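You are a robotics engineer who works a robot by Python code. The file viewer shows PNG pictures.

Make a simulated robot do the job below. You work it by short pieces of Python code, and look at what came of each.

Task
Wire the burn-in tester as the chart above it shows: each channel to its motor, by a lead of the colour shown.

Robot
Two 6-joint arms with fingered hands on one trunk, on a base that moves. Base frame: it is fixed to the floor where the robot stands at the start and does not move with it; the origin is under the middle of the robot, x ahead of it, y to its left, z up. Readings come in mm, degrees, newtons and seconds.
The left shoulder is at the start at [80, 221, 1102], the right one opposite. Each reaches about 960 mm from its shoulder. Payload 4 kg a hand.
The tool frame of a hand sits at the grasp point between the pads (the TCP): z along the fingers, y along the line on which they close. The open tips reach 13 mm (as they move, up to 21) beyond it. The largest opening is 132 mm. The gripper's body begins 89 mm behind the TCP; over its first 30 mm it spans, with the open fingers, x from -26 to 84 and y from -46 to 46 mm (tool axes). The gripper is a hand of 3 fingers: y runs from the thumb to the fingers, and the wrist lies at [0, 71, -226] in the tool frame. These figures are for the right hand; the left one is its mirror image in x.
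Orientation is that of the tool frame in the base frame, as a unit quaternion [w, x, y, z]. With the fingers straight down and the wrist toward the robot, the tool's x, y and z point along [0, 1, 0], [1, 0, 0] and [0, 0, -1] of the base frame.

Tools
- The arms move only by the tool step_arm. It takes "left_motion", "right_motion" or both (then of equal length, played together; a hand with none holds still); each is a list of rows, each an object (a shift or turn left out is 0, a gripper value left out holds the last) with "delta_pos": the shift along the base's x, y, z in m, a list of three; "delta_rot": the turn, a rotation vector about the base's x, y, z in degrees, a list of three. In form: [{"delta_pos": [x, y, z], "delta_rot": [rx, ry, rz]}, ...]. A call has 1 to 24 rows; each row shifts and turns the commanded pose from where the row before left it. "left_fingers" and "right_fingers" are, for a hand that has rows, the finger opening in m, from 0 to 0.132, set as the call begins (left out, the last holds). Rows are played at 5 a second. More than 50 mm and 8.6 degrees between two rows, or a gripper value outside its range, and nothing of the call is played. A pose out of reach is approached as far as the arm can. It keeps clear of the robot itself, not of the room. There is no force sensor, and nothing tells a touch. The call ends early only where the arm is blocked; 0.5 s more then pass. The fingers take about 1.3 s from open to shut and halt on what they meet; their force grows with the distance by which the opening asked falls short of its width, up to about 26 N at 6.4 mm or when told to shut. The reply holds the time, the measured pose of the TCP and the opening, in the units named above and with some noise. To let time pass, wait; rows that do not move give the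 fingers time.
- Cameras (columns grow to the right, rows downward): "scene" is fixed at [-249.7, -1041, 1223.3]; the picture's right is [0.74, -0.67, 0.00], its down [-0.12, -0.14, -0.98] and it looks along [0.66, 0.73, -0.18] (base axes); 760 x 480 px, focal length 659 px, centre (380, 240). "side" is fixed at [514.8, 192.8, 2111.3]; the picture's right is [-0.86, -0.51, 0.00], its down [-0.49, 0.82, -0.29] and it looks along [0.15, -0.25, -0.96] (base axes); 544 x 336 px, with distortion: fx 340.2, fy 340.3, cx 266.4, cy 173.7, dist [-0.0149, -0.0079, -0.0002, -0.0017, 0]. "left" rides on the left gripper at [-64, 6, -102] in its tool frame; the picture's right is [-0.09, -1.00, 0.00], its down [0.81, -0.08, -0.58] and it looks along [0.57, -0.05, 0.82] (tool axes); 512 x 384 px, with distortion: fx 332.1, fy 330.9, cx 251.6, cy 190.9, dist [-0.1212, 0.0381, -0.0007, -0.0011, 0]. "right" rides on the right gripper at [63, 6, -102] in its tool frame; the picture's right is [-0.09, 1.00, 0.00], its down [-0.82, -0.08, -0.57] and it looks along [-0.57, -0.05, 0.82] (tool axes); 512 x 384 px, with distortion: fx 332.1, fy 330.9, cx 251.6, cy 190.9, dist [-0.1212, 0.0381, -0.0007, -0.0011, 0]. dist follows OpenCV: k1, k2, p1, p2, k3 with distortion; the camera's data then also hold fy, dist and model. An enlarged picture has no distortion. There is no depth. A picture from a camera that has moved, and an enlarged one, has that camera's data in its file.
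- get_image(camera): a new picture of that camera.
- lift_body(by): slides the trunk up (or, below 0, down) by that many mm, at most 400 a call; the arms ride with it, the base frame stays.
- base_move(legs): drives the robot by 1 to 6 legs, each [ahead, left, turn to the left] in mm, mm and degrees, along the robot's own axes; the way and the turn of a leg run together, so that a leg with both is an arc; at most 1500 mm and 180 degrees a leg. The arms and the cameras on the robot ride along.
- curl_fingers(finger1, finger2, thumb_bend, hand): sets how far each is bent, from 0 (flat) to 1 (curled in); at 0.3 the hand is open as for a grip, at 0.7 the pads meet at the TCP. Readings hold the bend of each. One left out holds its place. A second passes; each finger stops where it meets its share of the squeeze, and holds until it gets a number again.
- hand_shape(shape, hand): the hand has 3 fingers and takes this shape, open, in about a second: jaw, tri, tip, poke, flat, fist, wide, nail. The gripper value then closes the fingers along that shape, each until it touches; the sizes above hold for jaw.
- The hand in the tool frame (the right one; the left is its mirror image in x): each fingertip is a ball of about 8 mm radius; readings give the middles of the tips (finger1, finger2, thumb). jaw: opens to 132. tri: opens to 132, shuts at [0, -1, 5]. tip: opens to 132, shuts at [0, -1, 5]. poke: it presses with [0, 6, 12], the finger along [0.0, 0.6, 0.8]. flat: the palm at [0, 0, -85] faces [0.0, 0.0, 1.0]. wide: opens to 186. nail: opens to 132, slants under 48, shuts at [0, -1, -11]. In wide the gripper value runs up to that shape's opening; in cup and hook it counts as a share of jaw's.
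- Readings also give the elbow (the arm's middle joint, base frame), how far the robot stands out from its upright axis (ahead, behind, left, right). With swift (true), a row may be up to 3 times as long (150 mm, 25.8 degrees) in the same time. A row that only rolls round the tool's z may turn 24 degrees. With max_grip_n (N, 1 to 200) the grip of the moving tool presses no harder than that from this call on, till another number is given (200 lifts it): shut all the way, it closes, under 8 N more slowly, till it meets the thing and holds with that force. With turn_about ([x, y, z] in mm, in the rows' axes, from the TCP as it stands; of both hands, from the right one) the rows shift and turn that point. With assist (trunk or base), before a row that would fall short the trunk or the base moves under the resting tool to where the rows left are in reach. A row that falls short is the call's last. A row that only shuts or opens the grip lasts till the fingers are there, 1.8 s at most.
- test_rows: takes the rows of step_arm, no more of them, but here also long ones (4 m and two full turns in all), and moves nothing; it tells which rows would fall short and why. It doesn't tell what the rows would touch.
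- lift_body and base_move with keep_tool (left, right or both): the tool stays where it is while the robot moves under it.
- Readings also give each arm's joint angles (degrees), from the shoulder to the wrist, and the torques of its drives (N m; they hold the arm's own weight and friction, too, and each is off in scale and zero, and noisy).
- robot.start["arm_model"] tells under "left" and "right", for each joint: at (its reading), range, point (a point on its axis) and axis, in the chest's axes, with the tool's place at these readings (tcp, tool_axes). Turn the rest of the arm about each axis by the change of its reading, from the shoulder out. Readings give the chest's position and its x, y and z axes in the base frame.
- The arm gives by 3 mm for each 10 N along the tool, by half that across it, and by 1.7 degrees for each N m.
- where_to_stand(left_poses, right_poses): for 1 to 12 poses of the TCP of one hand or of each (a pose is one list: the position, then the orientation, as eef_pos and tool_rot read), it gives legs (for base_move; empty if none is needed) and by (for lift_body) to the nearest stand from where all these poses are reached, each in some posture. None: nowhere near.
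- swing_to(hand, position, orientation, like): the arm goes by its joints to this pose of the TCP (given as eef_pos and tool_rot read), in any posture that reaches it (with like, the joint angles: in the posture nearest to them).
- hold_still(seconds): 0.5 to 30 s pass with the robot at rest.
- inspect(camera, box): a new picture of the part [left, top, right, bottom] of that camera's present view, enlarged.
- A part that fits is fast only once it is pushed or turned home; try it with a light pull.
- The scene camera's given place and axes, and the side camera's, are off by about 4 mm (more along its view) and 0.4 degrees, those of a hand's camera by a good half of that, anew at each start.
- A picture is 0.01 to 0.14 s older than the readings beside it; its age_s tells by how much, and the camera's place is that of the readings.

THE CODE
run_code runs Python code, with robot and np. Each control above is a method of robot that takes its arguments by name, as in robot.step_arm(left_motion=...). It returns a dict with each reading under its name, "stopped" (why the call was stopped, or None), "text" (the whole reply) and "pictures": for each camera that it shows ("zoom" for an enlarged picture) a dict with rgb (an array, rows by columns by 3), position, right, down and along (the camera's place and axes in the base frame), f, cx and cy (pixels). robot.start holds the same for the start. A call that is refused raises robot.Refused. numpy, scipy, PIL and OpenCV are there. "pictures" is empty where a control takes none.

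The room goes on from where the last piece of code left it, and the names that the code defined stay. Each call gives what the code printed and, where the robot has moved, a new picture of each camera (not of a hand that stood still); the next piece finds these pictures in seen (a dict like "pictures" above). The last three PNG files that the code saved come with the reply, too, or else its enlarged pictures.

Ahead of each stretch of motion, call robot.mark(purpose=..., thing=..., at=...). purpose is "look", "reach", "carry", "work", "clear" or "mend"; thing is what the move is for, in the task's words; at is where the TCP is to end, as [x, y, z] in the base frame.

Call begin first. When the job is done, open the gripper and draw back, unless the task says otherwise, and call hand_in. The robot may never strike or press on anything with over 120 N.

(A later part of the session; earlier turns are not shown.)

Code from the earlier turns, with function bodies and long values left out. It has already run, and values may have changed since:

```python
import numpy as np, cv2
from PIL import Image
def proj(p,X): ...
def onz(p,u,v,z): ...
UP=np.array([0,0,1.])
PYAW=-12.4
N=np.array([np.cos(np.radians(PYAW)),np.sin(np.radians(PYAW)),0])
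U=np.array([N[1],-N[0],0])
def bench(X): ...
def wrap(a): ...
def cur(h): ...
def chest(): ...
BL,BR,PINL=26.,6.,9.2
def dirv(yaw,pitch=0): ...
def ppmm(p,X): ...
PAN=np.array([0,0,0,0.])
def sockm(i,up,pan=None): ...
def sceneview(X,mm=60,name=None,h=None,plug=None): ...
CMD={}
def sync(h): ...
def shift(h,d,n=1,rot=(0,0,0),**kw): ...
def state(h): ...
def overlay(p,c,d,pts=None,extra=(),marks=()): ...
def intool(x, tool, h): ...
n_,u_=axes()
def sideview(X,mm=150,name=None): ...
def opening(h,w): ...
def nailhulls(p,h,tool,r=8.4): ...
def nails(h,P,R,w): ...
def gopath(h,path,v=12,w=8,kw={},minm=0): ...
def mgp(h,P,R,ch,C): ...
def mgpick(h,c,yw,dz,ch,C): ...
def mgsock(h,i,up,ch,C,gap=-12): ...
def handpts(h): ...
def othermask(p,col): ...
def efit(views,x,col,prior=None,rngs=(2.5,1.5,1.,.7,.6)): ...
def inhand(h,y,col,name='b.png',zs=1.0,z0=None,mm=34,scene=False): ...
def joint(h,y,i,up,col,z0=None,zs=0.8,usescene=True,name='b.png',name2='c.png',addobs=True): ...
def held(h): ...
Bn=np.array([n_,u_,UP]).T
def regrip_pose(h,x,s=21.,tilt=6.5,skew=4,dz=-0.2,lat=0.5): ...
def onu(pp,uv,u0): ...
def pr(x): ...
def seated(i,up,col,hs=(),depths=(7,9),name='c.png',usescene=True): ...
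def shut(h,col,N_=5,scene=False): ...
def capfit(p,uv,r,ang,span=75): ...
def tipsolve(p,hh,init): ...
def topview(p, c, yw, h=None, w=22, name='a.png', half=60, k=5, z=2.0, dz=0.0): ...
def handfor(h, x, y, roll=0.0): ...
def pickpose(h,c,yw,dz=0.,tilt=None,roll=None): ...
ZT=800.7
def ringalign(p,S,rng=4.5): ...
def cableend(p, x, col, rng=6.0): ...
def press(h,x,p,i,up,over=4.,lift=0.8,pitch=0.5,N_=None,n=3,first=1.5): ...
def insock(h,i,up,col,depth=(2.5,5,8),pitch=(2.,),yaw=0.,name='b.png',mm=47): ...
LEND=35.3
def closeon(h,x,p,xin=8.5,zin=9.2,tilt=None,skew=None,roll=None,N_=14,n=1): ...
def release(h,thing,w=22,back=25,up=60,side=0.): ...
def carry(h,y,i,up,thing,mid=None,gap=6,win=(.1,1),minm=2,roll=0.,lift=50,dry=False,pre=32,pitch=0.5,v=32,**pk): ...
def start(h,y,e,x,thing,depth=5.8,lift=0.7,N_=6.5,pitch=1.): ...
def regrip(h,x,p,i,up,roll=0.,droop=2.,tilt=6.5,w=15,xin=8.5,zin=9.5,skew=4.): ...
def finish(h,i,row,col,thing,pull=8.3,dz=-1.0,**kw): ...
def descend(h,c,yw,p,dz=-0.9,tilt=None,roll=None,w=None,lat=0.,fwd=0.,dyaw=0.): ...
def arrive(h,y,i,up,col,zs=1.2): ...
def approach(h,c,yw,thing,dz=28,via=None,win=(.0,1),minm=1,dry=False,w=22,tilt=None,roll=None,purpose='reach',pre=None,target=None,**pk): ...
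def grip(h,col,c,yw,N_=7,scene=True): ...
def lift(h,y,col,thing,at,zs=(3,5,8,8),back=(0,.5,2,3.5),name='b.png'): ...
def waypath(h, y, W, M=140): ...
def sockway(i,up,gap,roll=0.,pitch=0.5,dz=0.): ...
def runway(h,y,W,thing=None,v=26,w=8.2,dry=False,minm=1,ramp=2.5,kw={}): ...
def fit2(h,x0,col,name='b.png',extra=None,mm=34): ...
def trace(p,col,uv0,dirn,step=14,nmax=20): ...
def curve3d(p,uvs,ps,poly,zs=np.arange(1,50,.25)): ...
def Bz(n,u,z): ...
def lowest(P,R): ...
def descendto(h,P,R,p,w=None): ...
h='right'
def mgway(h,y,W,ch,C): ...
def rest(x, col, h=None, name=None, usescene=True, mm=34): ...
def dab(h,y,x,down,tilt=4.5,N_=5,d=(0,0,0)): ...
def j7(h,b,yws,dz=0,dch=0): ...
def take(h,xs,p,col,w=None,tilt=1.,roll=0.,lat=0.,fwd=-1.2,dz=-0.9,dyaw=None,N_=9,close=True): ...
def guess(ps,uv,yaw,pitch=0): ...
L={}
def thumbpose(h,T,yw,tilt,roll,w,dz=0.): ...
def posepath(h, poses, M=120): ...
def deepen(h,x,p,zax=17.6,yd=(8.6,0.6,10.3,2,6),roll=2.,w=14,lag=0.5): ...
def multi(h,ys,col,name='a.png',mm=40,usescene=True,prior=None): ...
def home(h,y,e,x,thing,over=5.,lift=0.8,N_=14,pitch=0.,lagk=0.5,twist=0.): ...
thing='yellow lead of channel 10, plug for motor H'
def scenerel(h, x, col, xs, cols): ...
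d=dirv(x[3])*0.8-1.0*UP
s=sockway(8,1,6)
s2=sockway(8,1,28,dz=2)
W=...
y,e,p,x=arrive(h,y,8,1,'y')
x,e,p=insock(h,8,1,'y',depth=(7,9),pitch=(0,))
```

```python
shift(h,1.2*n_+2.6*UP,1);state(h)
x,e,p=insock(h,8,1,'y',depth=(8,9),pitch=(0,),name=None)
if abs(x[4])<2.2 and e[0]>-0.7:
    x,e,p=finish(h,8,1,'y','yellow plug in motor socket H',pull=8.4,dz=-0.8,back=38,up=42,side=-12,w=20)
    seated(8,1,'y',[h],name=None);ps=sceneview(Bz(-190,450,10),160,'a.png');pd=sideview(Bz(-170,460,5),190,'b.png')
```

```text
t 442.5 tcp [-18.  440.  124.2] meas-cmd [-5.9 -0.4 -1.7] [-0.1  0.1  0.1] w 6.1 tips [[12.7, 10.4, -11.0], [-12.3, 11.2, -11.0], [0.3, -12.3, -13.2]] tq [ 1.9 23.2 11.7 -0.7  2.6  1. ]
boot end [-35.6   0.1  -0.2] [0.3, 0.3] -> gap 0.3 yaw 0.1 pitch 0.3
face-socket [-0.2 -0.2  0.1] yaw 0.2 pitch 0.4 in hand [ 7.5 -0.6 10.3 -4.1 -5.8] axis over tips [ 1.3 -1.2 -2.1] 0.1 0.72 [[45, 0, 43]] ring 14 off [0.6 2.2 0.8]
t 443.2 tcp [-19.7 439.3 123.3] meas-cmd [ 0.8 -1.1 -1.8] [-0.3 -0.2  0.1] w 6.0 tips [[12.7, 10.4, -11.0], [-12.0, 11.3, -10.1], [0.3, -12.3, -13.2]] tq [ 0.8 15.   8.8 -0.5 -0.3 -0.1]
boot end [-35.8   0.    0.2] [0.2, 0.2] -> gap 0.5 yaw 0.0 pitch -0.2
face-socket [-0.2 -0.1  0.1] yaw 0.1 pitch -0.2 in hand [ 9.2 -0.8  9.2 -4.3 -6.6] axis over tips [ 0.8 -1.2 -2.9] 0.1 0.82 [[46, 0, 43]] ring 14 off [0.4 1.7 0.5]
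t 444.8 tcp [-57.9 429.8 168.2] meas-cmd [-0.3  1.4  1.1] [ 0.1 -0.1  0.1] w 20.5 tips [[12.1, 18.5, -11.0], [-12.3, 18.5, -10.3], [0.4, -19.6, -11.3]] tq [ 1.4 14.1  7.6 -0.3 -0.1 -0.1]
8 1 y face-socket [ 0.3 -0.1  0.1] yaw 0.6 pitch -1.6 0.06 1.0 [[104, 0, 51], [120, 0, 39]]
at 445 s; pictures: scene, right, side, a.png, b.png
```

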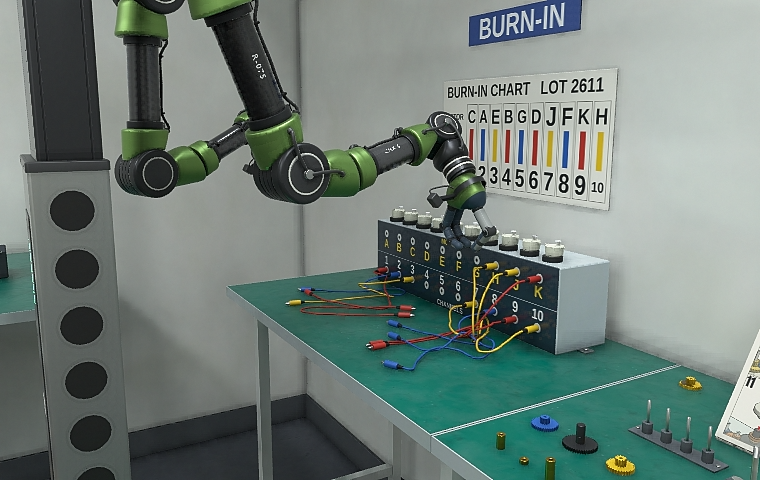

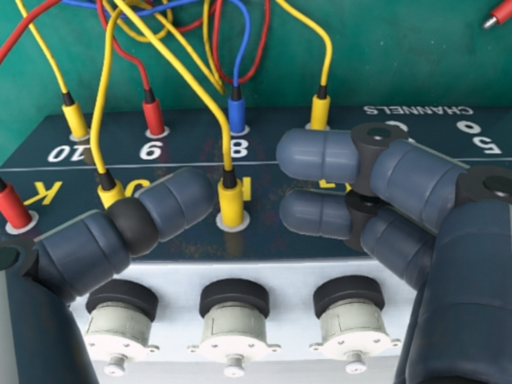

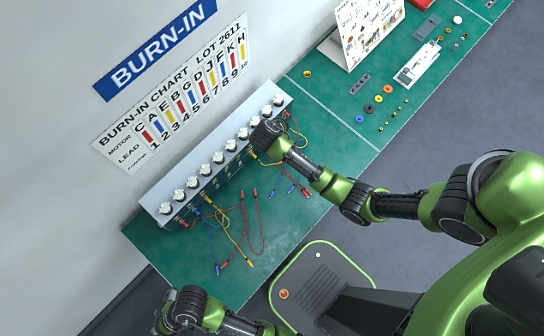

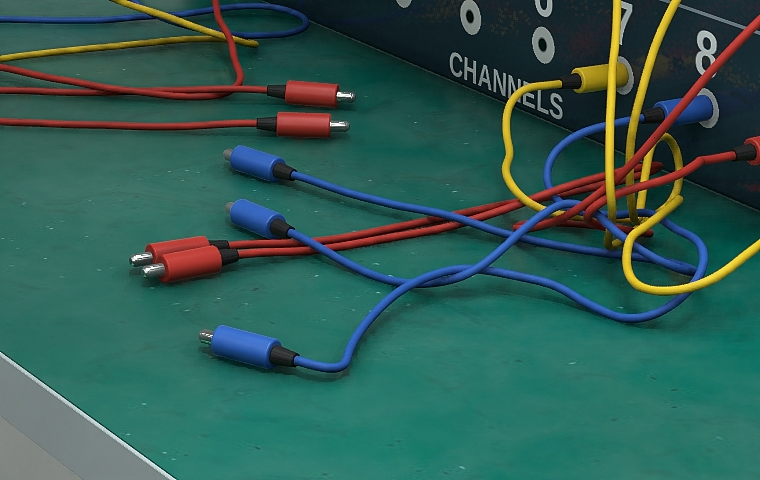

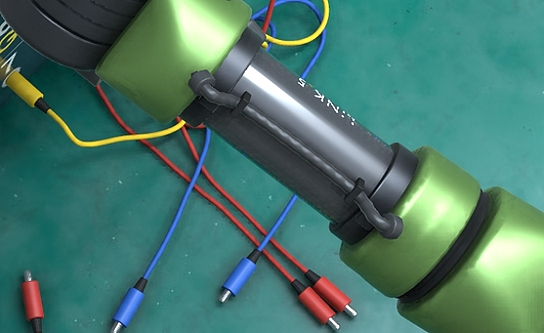

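```python
for k,uv,yw_,col in [('r6',(192,263),180,'r'),('r5',(178,249),175,'r'),('b3',(256,164),95,'b'),('b4',(257,218),90,'b'),('b5',(243,347),120,'b')]:
    print(k,end=' ');L[k],_=rest(guess(ps,uv,yw_),col,None,None)
def topmap(p,n0,n1,u0,u1,z=4,k=4,name='a.png',marks=()):
    ns=n1-(np.arange(int((n1-n0)*k))+.5)/k;us=u0+(np.arange(int((u1-u0)*k))+.5)/k
    X=Bz(0,0,z)+ns[:,None,None]*N+us[None,:,None]*U;uv=proj(p,X).astype(np.float32);im=cv2.remap(p['rgb'],uv[...,0]-.5,uv[...,1]-.5,cv2.INTER_CUBIC)
    for a in range(int(np.ceil(n0/50))*50,int(n1)+1,50): cv2.line(im,(0,int((n1-a)*k)),(12,int((n1-a)*k)),(255,255,255),1);cv2.putText(im,str(a),(14,int((n1-a)*k)+4),0,.4,(255,255,255))
    for a in range(int(np.ceil(u0/50))*50,int(u1)+1,50): cv2.line(im,(int((a-u0)*k),0),(int((a-u0)*k),12),(255,255,255),1);cv2.putText(im,str(a),(int((a-u0)*k)-12,25),0,.4,(255,255,255))
    for (a,b,r) in marks: cv2.circle(im,(int((b-u0)*k),int((n1-a)*k)),int(r*k),(0,255,255),1)
    if name: Image.fromarray(im).save(name)
pd=sideview(Bz(-190,390,5),110);topmap(pd,-300,-70,280,500,k=3,name='a.png')
topmap(ps,-330,-20,280,640,k=2,name='b.png')
```

```text
r6 [-262.7  425.8    6.1] yaw -177.5 pitch 0.3 0.17 0.73 [[88, 38, 13]] [0.35, 0.37, 0.16, 0.98, 0.51]
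r5 [-259.7  411.     6.1] yaw 176.1 pitch 0.5 0.04 0.97 [[71, 48, 12]] [0.32, 0.32, 0.15, 0.9, 0.37]
b3 [-165.8  320.7    6. ] yaw 103.3 pitch -0.2 0.06 1.0 [[135, 18, 43]] [0.29, 0.31, 0.13, 0.38, 0.23]
b4 [-207.   389.     6.2] yaw 96.1 pitch -0.8 0.05 1.0 [[118, 14, 43]] [0.28, 0.29, 0.13, 0.35, 0.26]
b5 [-289.5  517.2    6. ] yaw 114.4 pitch -0.1 0.06 1.0 [[143, 21, 45]] [0.25, 0.26, 0.14, 0.5, 0.27]
at 445 s; pictures: a.png, b.png
```

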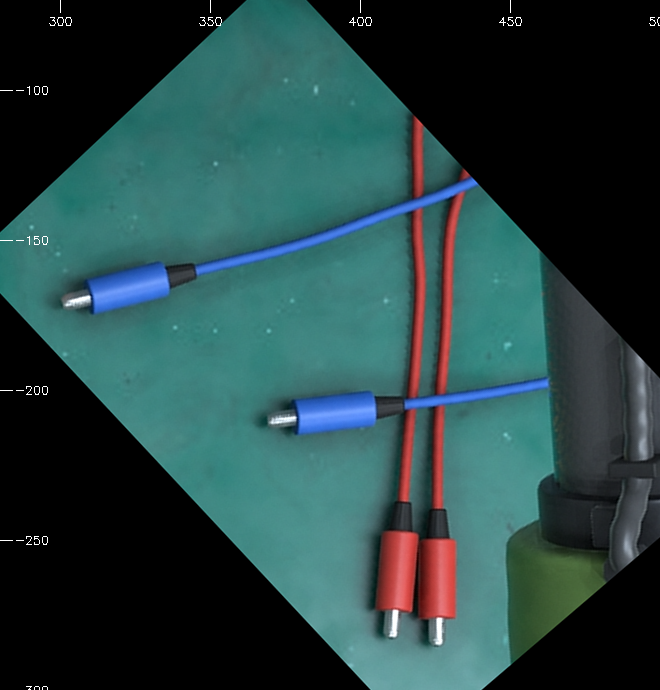

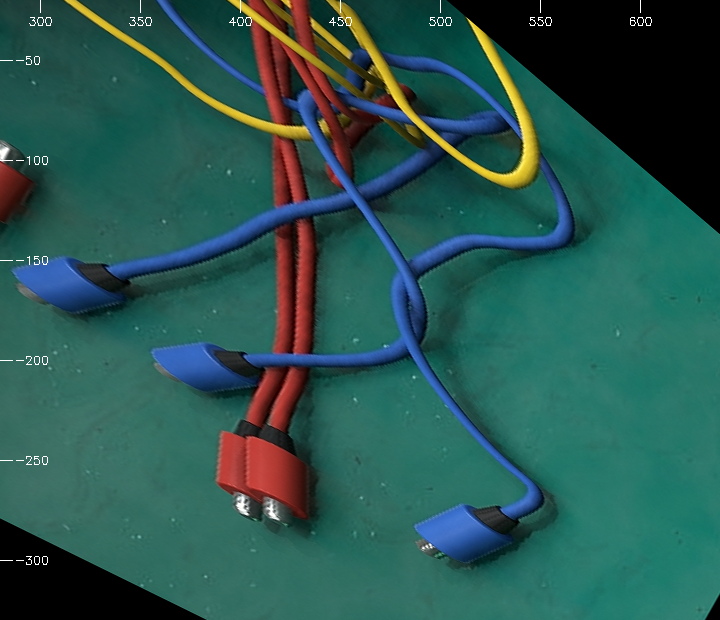

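```python
xs=L['b3'].copy();xs[:3]+=1.0*n_-1*u_;thing='blue lead of channel 5, plug for motor G'
print(j7(h,bench(xs[:3])[:2],(85,88,91,94)),j7(h,(-207,389),(85,88,91,94),dz=12))
tg=pickpose(h,xs[:3],PYAW+89,28,1,0)
via=[Bz(-115,385,165),Bz(-165,332,100)]
approach(h,None,None,thing,via=via,win=(0.05,.92),target=tg,w=23,minm=2)
xs,p=rest(xs,'b',h,'b.png');topview(p['full'],xs[:3],PYAW+89,h,22,'a.png',k=4,z=5,half=70);
```

```text
[(85, (-146, -45, 25)), (88, (-151, -43, 20)), (91, (-156, -42, 15)), (94, (-161, -42, 10))] [(85, (-161, -43, 10)), (88, (-167, -43, 4)), (91, (-172, -42, 0)), (94, (-178, -42, -6))]
margins [ 88.9  58.5  44.  123.4  16.9  17.6] |J6|min 48.0 elbow z 1114.0 hand low 63 panel 45 q end [ -18.1   -5.8   91.8  -15.3  -48.4 -154.4]
t 447.9 tcp [-165.9  325.    24.4] meas-cmd [-0.6 -2.  -1.4] [0.2 0.1 0.1] w 22.0 tips [[11.8, 19.0, -11.0], [-11.9, 19.1, -11.6], [0.0, -19.7, -12.2]] tq [ 1.5  6.9  8.6  0.   0.4 -0. ]
[-163.6  319.5    6.1] yaw 104.2 pitch -0.1 0.08 1.0 [[145, 28, 52]] [0.05, 0.12, 0.19, 0.21, 0.61]
[-165.8  320.8    6.1] yaw 103.4 pitch -0.3 0.07 0.99 [[134, 22, 41]] [0.29, 0.31, 0.13, 0.37, 0.24]
at 448 s; pictures: scene, right, side, b.png, a.png
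```

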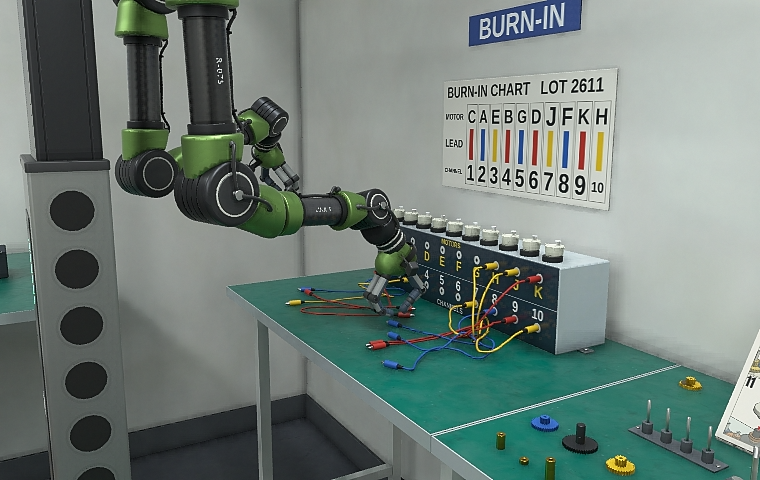

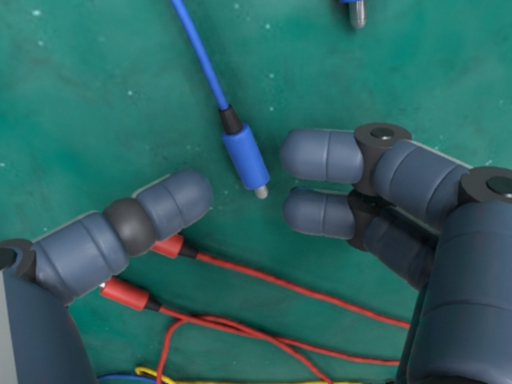

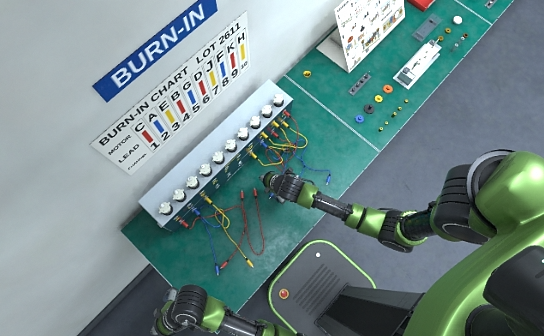

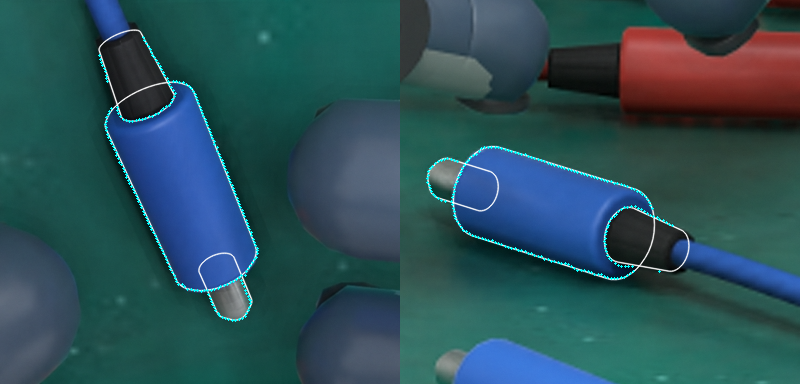

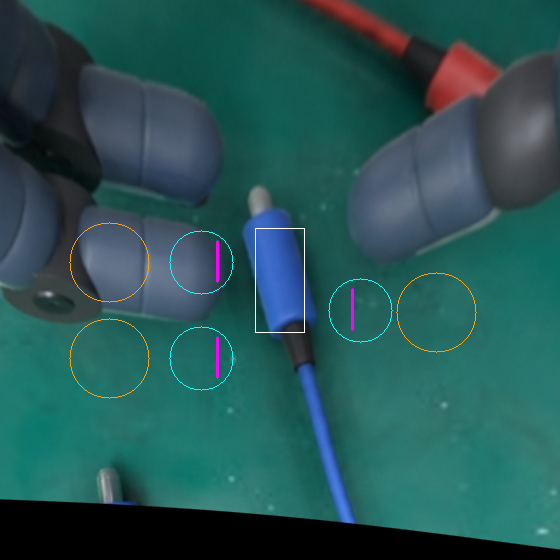

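```python
y,x,p=take(h,xs,p,'b',w=21,tilt=1.,roll=1.,dz=-1.0,fwd=0.,dyaw=-10,N_=7)
ch,C=chest()
for yd_ in ([8.5,-.6,10.5,-3,-3],[8.5,-.6,10.5,-3,-6]): print(mgway(h,np.array(yd_),[[-205,392,18,a,0,r_] for a in (80,83,86) for r_ in (0,5)],ch,C))
```

```text
margins [ 89.1  60.5  56.  149.7  67.1   9.5] |J6|min 43.0 elbow z 1114.0 hand low 33 panel 95 q end [ -16.8   -4.2   85.3  -10.4  -43.3 -162. ]
t 449.5 tcp [-162.4  325.2   -2.4] meas-cmd [ 1.1 -1.7  0.8] [ 0.1 -0.4 -0.4] w 20.4 tips [[12.8, 17.6, -11.0], [-11.6, 17.9, -9.8], [-0.1, -18.1, -12.9]] tq [ 1.8  6.2  6.6 -0.1  0.  -0.1]
[-162.9  320.3    6.4] yaw 104.1 pitch -1.5 0.06 0.98 [[138, 20, 57]] [0.04, 0.15, 0.17, 0.2, 0.52]
before [ 5.9  0.9  8.7  9.9 -2.8]
t 450.8 tcp [-161.9  325.4   -2.6] meas-cmd [ 1.5 -1.4  0.6] [ 0.  -0.3 -0.2] w 5.9 tips [[12.0, 10.0, -9.9], [-12.1, 11.5, -10.3], [-0.2, -12.6, -12.5]] tq [ 1.7  5.   6.5  0.2 -0.1 -0.1]
in hand [ 6.6 -1.2  8.4 -2.1 -2.1] {'med': 0.07, 'inl': 0.95, 'n': [[67, 19, 35]], 'sd': [0.13, 0.45, 0.56, 0.26, 0.67]} world [-160.4  319.6    5.8] pitch -0.9
[(11, -42, -160), (8, -48, -163), (5, -42, -166), (3, -48, -168), (0, -41, -171), (-1, -48, -173)]
[(7, -41, -164), (5, -47, -166), (1, -41, -170), (0, -47, -171), (-3, -41, -175), (-4, -47, -176)]
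at 451 s; pictures: scene, right, side, c.png, a.png
```

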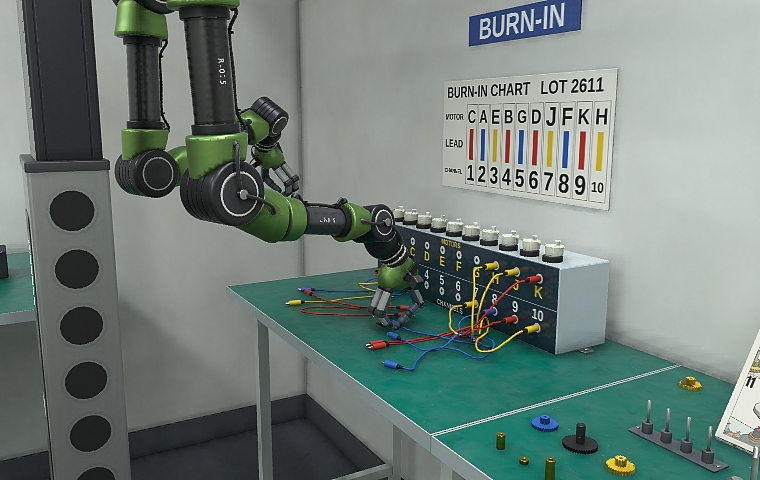

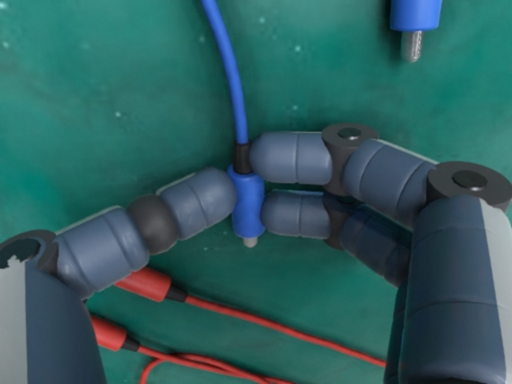

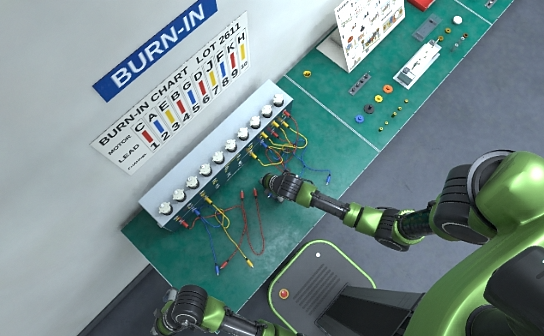

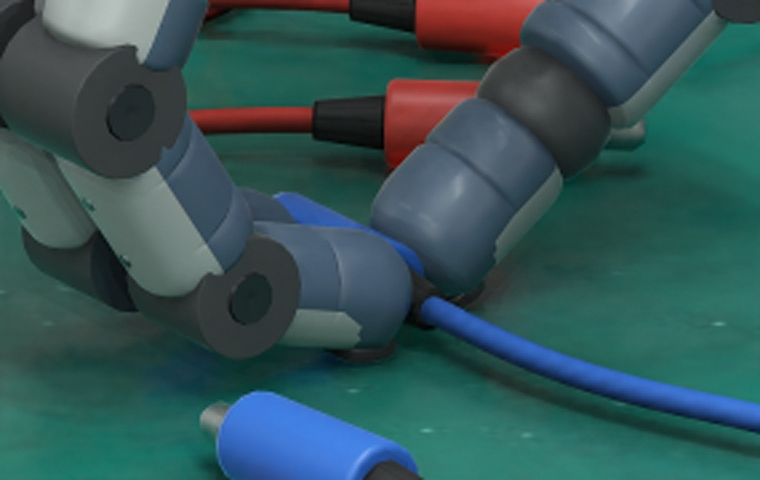

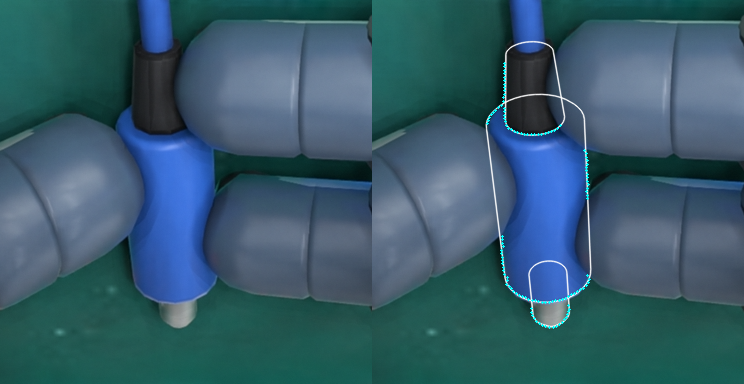

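```python
pf=p['full'];T=onz(pf,412,53,ZT+6);print('b4 pin end',bench(T),'-> centre',bench(T-dirv(PYAW+96)*19.7))
sync(h);CMD[h]=(CMD[h][0]-UP*0.3,CMD[h][1]);y=np.array([6.8,-1.2,8.2,-2.1,-1.6])
b=bench(T-dirv(PYAW+96)*19.7);tgt=[b[0]*.5+(-204.8)*.5,b[1]*.5+387.7*.5+1.5]
W=[[-161,321,15,91,0,0],[-172,336,26,88,0,0],[-196,372,28,84.5,0,0],[tgt[0],tgt[1],23.5,83,0,0]]
runway(h,y,W,thing=thing,v=18,ramp=2)
y1,x,p=inhand(h,y,'b',name='a.png',z0=8);sceneview(x[:3]-8*UP,40,'b.png')
Image.fromarray(overlay(p,Bz(tgt[0],tgt[1]-1.5,6),dirv(PYAW+96),None)).save('c.png')
```

```text
b4 pin end [-206.3  368.4    8.7] -> centre [-204.2  388.     8.7]
margins [ 90.4  52.3  49.9 152.   68.8   9.9] |J6|min 43.0 elbow z 1114.0 hand low 34 panel 93 q end [  -7.9  -13.7   97.1   -9.9  -44.4 -162.1]
t 453.0 tcp [-207.2  395.8   12.7] meas-cmd [-1.   0.  -2.4] [ 0.1  0.3 -0.1] w 5.8 tips [[12.0, 10.0, -9.9], [-12.1, 11.5, -10.3], [-0.2, -12.6, -12.5]] tq [ 1.8  4.6  8.1 -0.   0.4 -0. ]
held True
in hand [ 6.7 -1.4  7.7 -2.6 -2.4] {'med': 0.06, 'inl': 0.92, 'n': [[60, 19, 31]], 'sd': [0.26, 0.56, 0.71, 0.28, 0.74]} world [-205.4  389.9   21.4] pitch -0.9
at 453 s; pictures: scene, right, side, a.png, b.png, c.png
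```

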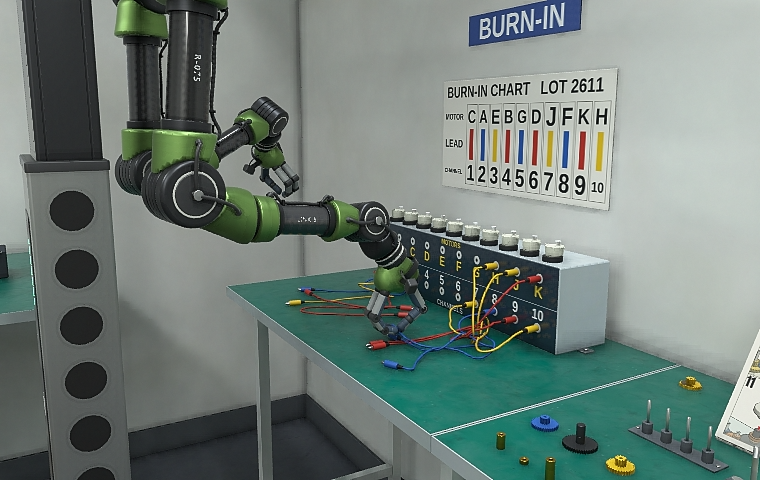

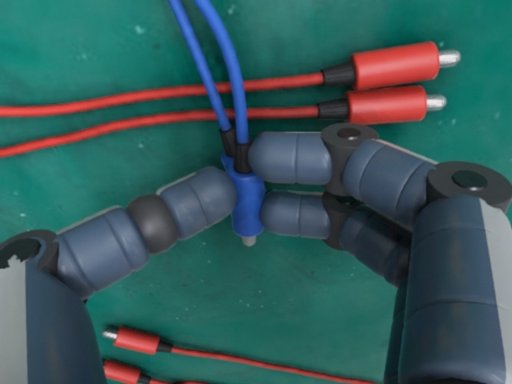

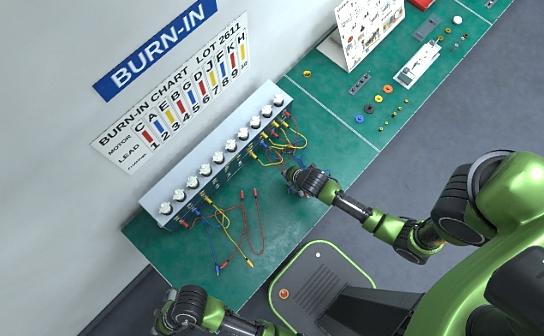

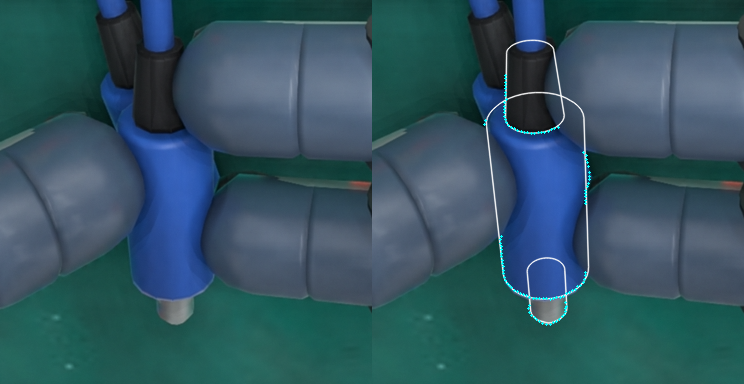

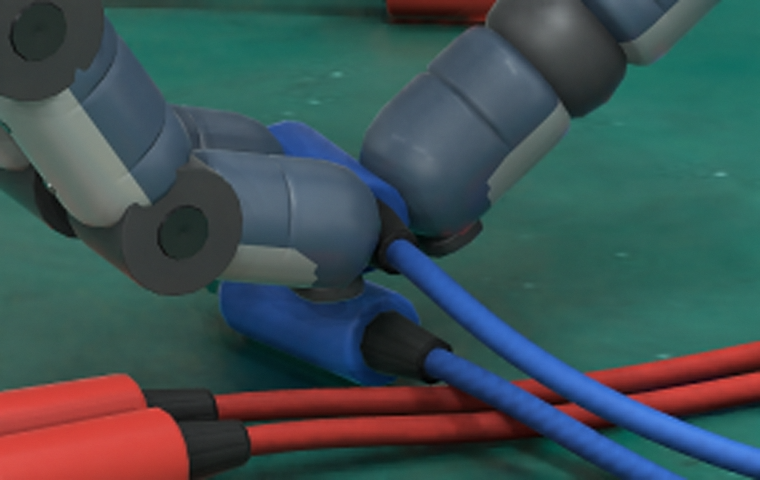

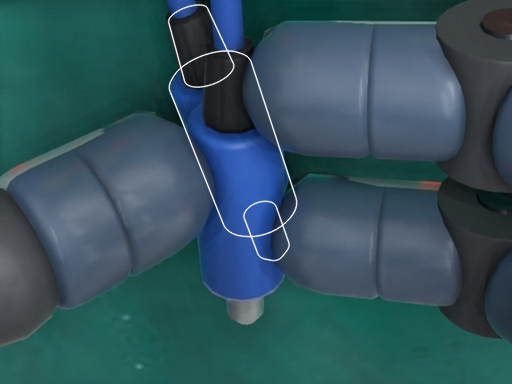

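```python
robot.mark(purpose='reach',thing='deeper grip on the blue plug for motor G',at=(cur(h)[0]-7*UP).round().tolist())
shift(h,1.6*n_-4.4*UP,1);state(h)
y1,x,p=inhand(h,y1,'b',name=None,z0=7.8)
x2=deepen(h,x,p,zax=17.0,yd=(8.4,0.6,10.5,2.6,3.5),roll=0,w=11,lag=-1.0)
y1,x,p=inhand(h,[8.6,-0.8,10,0,-3.5],'b',name='a.png',z0=10,zs=5);sceneview(x[:3]-6*UP,40,'b.png');
```

```text
t 453.7 tcp [-206.1  395.4   10.1] meas-cmd [-1.4 -0.4 -0.6] [0.2 0.2 0.1] w 5.8 tips [[12.0, 10.0, -9.9], [-12.1, 11.5, -10.3], [-0.2, -12.6, -12.5]] tq [ 1.5  4.7  8.2  0.   0.4 -0.1]
in hand [ 7.1 -1.5  7.1 -2.4 -1.8] {'med': 0.05, 'inl': 0.96, 'n': [[61, 20, 30]], 'sd': [0.23, 0.52, 0.65, 0.26, 0.7]} world [-204.5  390.6   17.6] pitch -0.4
shift [ 0.9  0.9 -3.7] [ 1.8 -0.9  0.2] target tcp z 6.0
t 455.4 tcp [-205.6  397.3    5.4] meas-cmd [-1.8  0.6 -1.6] [ 0.1  0.2 -0.2] w 9.7 tips [[12.4, 12.2, -10.9], [-12.0, 13.3, -9.9], [-0.5, -14.5, -11.9]] tq [ 2.1  4.3  8.   0.1  0.4 -0.1]
in hand [ 9.  -0.9  9.9 -3.6 -2.4] {'med': 0.07, 'inl': 0.86, 'n': [[106, 19, 46]], 'sd': [0.22, 0.54, 0.6, 0.22, 0.66]} world [-203.5  390.7   16.7] pitch 1.1
at 456 s; pictures: scene, right, side, a.png, b.png
```

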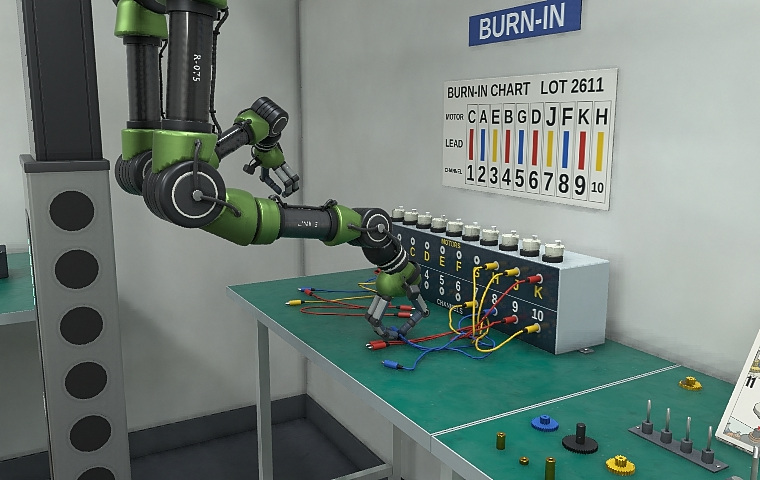

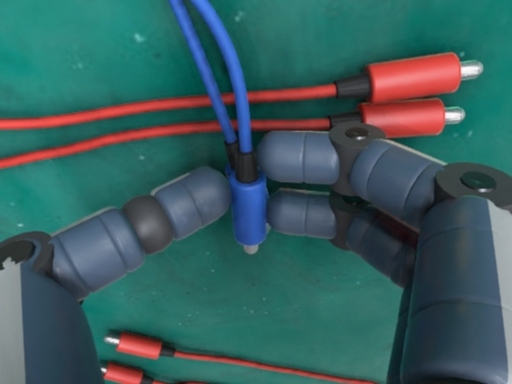

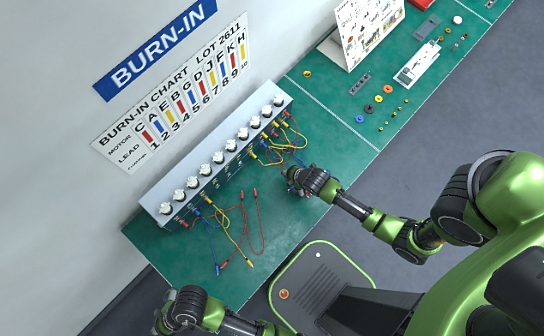

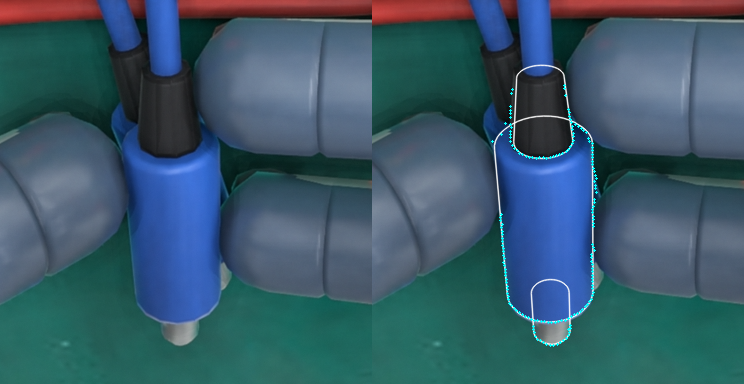

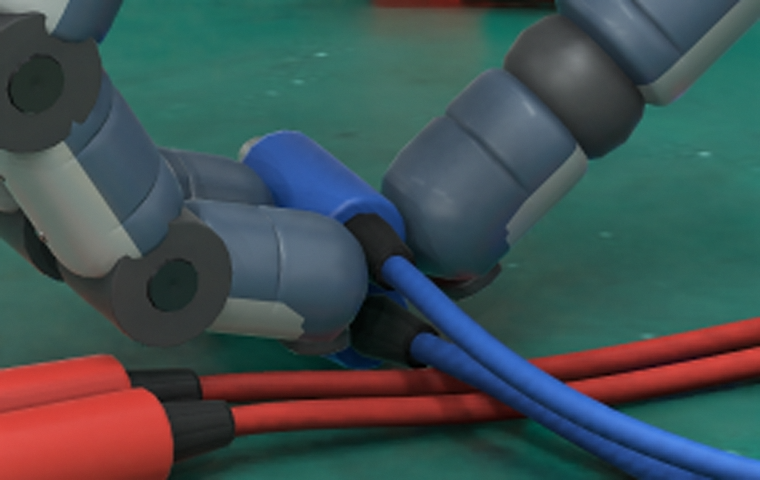

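```python
shift(h,[0,0,0],1,max_grip_n=13,**opening(h,0));state(h)
y,x,p=inhand(h,[9,-1,10,-4,-3],'b',name='a.png',z0=10,zs=3)
assert y[2]>8.6 and y[4]<0
s=sockway(7,1,6);s2=sockway(7,1,28,dz=2);s[1]+=1.5;s2[1]+=1.5
W=[[-203,389,34,81,0,0],[-198,380,85,52,0,0],[-160,374,124,17,1,0],[-95,377,137,2,1,0],s2,s]
runway(h,y,W,dry=True)
```

```text
t 456.6 tcp [-205.3  397.5    5. ] meas-cmd [-1.6  0.8 -2. ] [ 0.1  0.2 -0.2] w 8.2 tips [[12.2, 9.4, -11.2], [-12.2, 10.4, -11.2], [-0.4, -11.6, -13.8]] tq [ 1.5  4.4  8.6  0.1  0.4 -0. ]
in hand [ 8.3 -0.6 12.1 -2.1 -1.1] {'med': 0.07, 'inl': 0.96, 'n': [[64, 19, 31]], 'sd': [0.31, 0.73, 0.79, 0.29, 0.82]} world [-203.6  391.6   18.7] pitch 2.4
margins [ 87.9  52.4  42.2 123.1  11.7  19.6] |J6|min 42.0 elbow z 1114.0 hand low 45 panel 16 q end [-14.   24.   69.4 -40.  -99.1 -82.2]
17 rows; J6 [-42.0, -50.0, -61.0, -74.0, -87.0, -96.0, -101.0, -103.0, -103.0, -102.0, -99.0] J4 [95.0, 100.0, 104.0, 105.0, 103.0, 100.0, 95.0, 90.0, 83.0, 77.0, 69.0] J7 [-165.0, -152.0, -134.0, -117.0, -104.0, -95.0, -90.0, -86.0, -85.0, -83.0, -82.0]
at 457 s; pictures: scene, side, a.png
```

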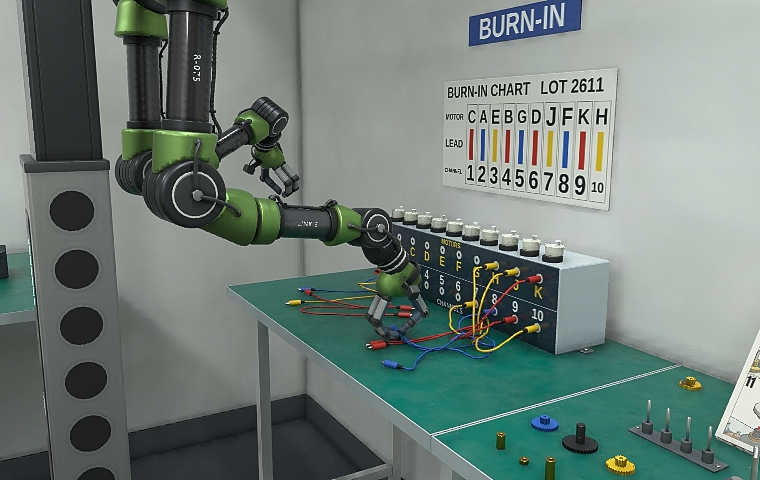

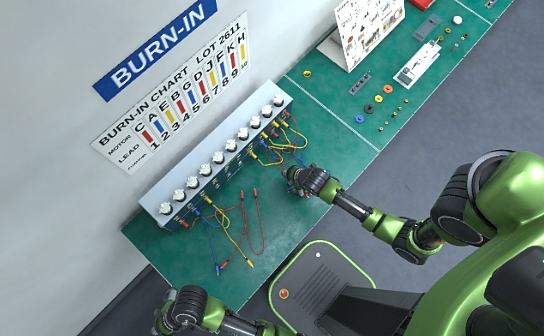

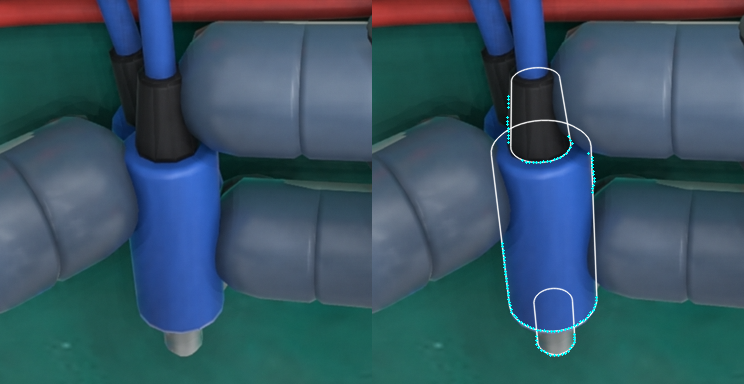

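```python
y=np.array([8.8,-0.7,11.2,-2.3,-1.5])
runway(h,y,W,thing=thing,v=28,ramp=2.5,minm=2)
y,e,p,x=arrive(h,y,7,1,'b');sceneview(Bz(-150,440,55),190,'c.png');
```

```text
margins [ 87.9  52.2  41.8 123.   12.   17.9] |J6|min 42.0 elbow z 1114.0 hand low 45 panel 16 q end [-14.   23.6  70.2 -40.1 -99.  -82.3]
t 460.4 tcp [-36.7 378.3 120.2] meas-cmd [-1.7  0.5 -2.2] [ 0.2  0.1 -0.3] w 7.7 tips [[11.9, 9.5, -11.0], [-12.2, 10.4, -11.2], [-0.2, -11.9, -12.5]] tq [ 1.8 16.4  8.2 -0.4 -0.1  0. ]
held True
hole r 3.15 40 pose off [-0.3  2.2 -0.3] ring [9.27, 0.18, -0.05] 111 depth by ring -1.0
hand  in hand [ 9.7 -1.  10.3 -1.  -0.3] tip-socket [-5.7  0.7 -2. ] yaw 1.3 pitch 1.4 0.07 0.95 [[65, 6, 34]]
joint in hand [ 9.6 -1.  10.4 -1.  -0.4] tip-socket [-5.8  0.7 -2. ] yaw 1.3 pitch 1.2 0.07 0.95 [[64, 6, 34], [1, 0, 5]]
bias [-0.7 -0.5 -1.6]
at 460 s; pictures: scene, right, side, b.png, c.png
```

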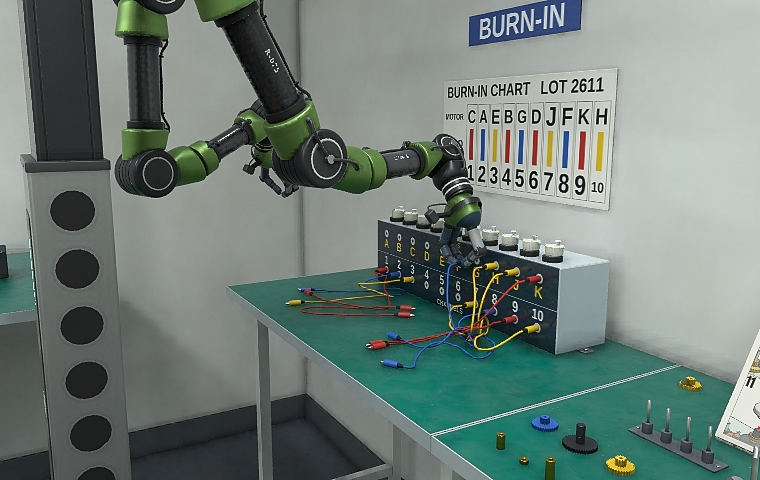

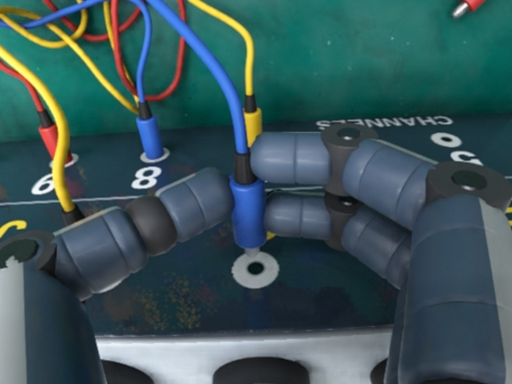

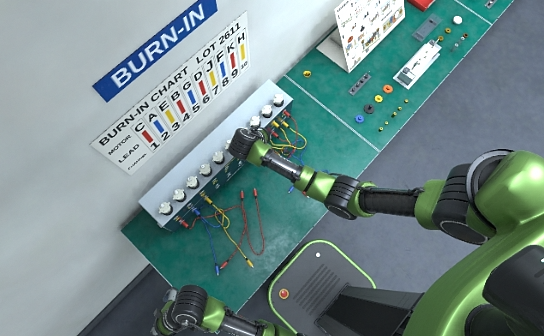

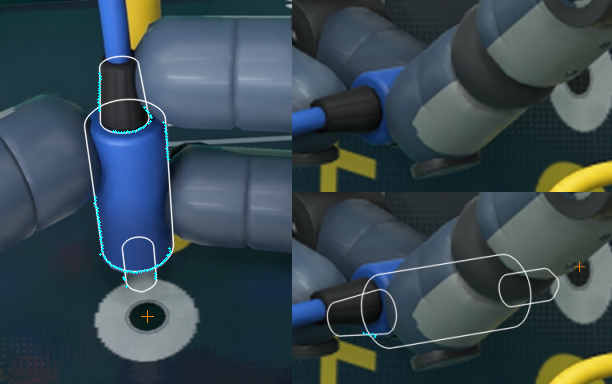

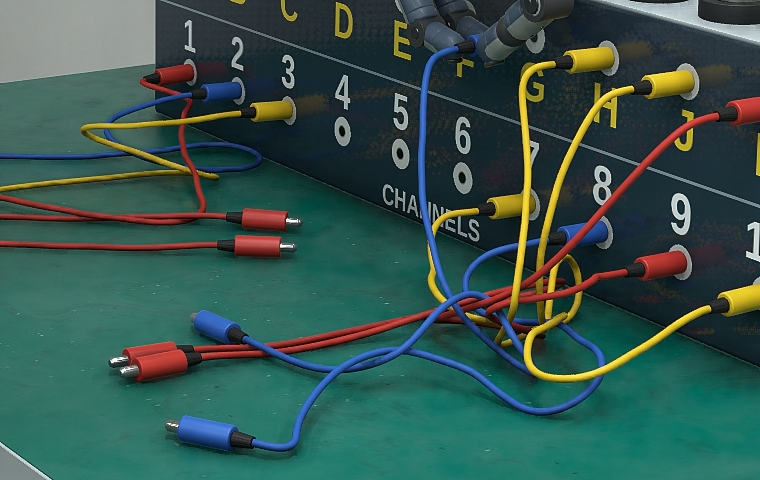

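```python
def refine(h,x,p,i,up,col):
    S=sockm(i,up);ps=sceneview(x[:3],40);us=None
    for dz in (0,1.5,-1.5):
        us=cableend(ps,x+np.array([0,0,dz,0,0]),col)
        if us is not None: break
    if us is None: print('no boot end');return intool(x,p['tool'],h),(x[:3]+dirv(x[3],x[4])*(BL/2+PINL)-S)@Bn,x
    pr=lambda t:list((proj(ps,t[:3]-dirv(t[3],t[4])*(LEND-BL/2))-us)/ppmm(ps,t[:3])/0.2)
    x2,E,q=efit([(p,nailhulls(p,h,p['tool'],8.2))],x,col,prior=pr,rngs=(1.3,.9,.6))
    e=(x2[:3]+dirv(x2[3],x2[4])*(BL/2+PINL)-S)@Bn;y=intool(x2,p['tool'],h)
    print('refined in hand',y,'tip-socket',e,'yaw %.1f pitch %.1f'%(wrap(x2[3]-PYAW-PAN[3]),x2[4]),q['med'],q['inl'],'res',np.round(pr(x2),1))
    Image.fromarray(overlay(ps,x2[:3],dirv(x2[3],x2[4]),None,marks=[us])[100:380,150:610]).save('a.png')
    return y,e,x2
y,e,x=refine(h,x,p,7,1,'b')
```

```text
refined in hand [ 6.2 -0.7 13.4 -1.5  2.3] tip-socket [-9.3  0.7  2. ] yaw 0.9 pitch 4.0 0.1 0.7 res [ 0.4 -0. ]
at 460 s; pictures: a.png
```

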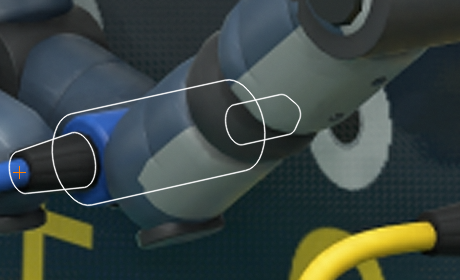

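```python
y=np.array([9.,-1.,10.8,-1.,0.]);e=np.array([-7.2,0.7,-1.1]);x[3]=PYAW+PAN[3]+1.2;x[4]=1.6
home(h,y,e,x,'blue plug into motor socket G',over=5.5,lagk=0.,lift=1.0,pitch=0.)
x,e,p=insock(h,7,1,'b',depth=(7,9),pitch=(0,))
```

```text
t 462.2 tcp [-18.7 376.4 122.9] meas-cmd [-4.4 -0.1 -2.5] [ 0.2  0.  -0. ] w 7.7 tips [[11.9, 9.5, -11.0], [-12.2, 10.4, -11.2], [-0.2, -11.9, -12.5]] tq [ 1.9 21.5  9.9 -0.8  1.3  0.6]
boot end [-35.9  -0.3   1.1] [0.5, 0.5] -> gap 0.6 yaw -0.5 pitch -1.8
face-socket [-0.8  0.   0.1] yaw -0.7 pitch -1.5 in hand [ 6.  -0.9 12.5 -2.  -1.7] axis over tips [2.  1.1 0.1] 0.17 0.54 [[40, 0, 31]] ring 14 off [0.8 0.9 0.8]
at 462 s; pictures: scene, right, side, b.png
```

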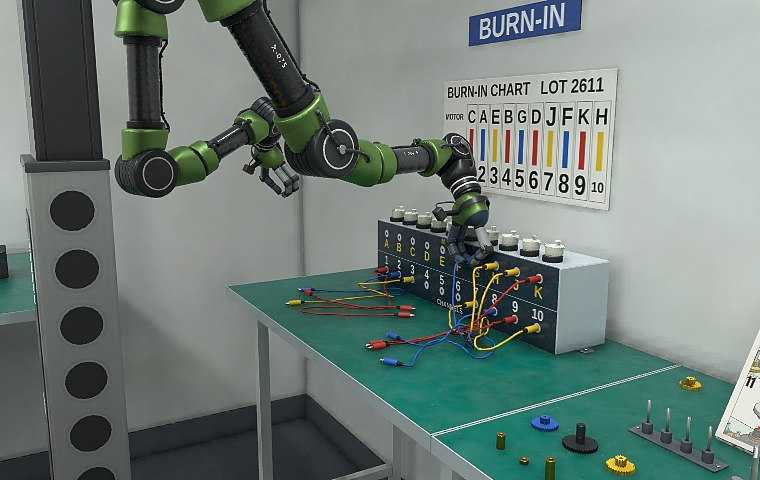

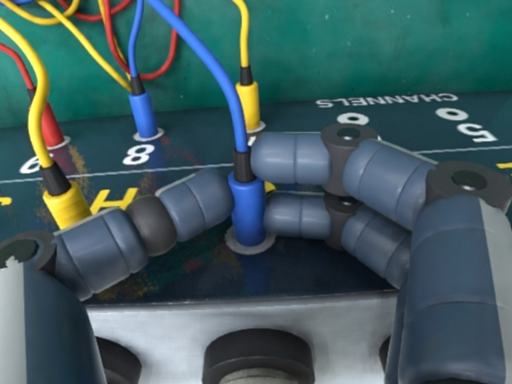

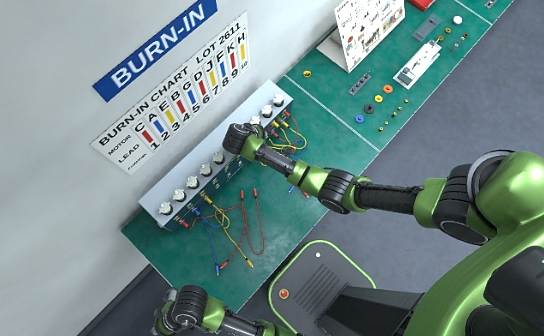

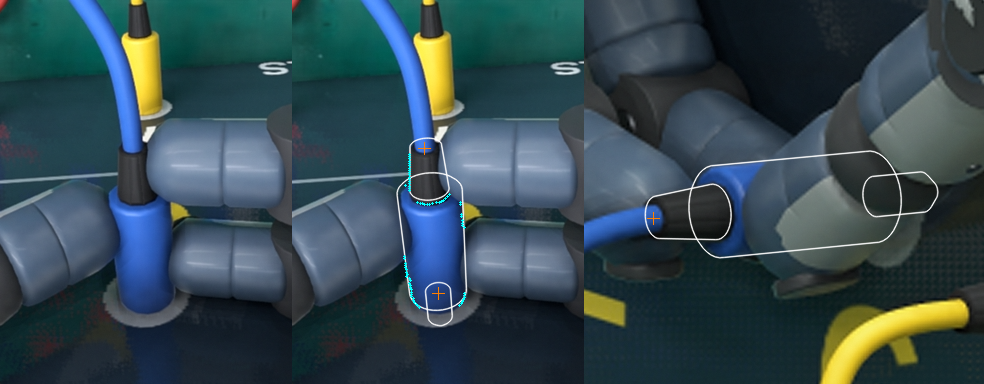

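```python
shift(h,2.2*n_,1);state(h)
x,e,p=insock(h,7,1,'b',depth=(8,9),pitch=(0,),name=None)
if e[0]>-0.9:
    x,e,p=finish(h,7,1,'b','blue plug in motor socket G',pull=7.4,dz=-0.8,back=38,up=42,side=-8,w=20)
    seated(7,1,'b',[h],name=None);ps=sceneview(Bz(-190,430,10),160,'a.png');pd=sideview(Bz(-190,440,5),150);topmap(pd,-330,-40,280,600,k=2.2,name='b.png')
```

```text
t 462.9 tcp [-18.3 376.3 122.5] meas-cmd [-6.2 -0.2 -2.9] [ 0.2  0.  -0. ] w 7.7 tips [[12.2, 10.2, -11.3], [-12.2, 10.4, -11.2], [-0.2, -11.9, -12.5]] tq [ 1.4 22.9 10.3 -0.6  1.9  0.8]
boot end [-35.9  -0.4   0.5] [0.5, 0.5] -> gap 0.6 yaw -0.7 pitch -0.7
face-socket [-0.7 -0.2  0.1] yaw -0.6 pitch -0.4 in hand [ 5.7 -0.9 12.7 -1.9 -0.7] axis over tips [1.6 1.4 0.3] 0.22 0.56 [[42, 0, 30]] ring 14 off [0.8 0.9 0.8]
t 463.8 tcp [-19.  376.6 123. ] meas-cmd [ 0.5  0.1 -1.6] [ 0.2 -0.2  0.1] w 7.6 tips [[12.4, 8.5, -10.6], [-12.2, 10.4, -11.2], [-0.2, -11.9, -12.5]] tq [ 0.3 16.   8.6  0.2 -0.6 -0.2]
boot end [-36.1  -0.6   0.7] [0.5, 0.5] -> gap 0.8 yaw -1.0 pitch -1.1
face-socket [-0.7 -0.4  0.1] yaw -0.8 pitch -0.8 in hand [ 7.3 -1.  11.8 -2.1 -1.3] axis over tips [ 1.7  0.5 -0.5] 0.23 0.55 [[46, 0, 32]] ring 14 off [1.1 1.9 1.2]
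t 465.4 tcp [-58.7 368.6 165.1] meas-cmd [-2.3  0.2 -1.5] [ 0.2 -0.2  0.1] w 20.6 tips [[12.7, 18.3, -10.2], [-11.9, 18.4, -11.0], [0.8, -19.3, -12.0]] tq [ 1.4 15.9  7.9 -0.3 -0.3 -0.1]
7 1 b face-socket [ 0.3 -0.2  0.2] yaw -0.5 pitch -0.5 0.08 0.86 [[108, 0, 53], [119, 0, 43]]
at 465 s; pictures: scene, right, side, a.png, b.png
```

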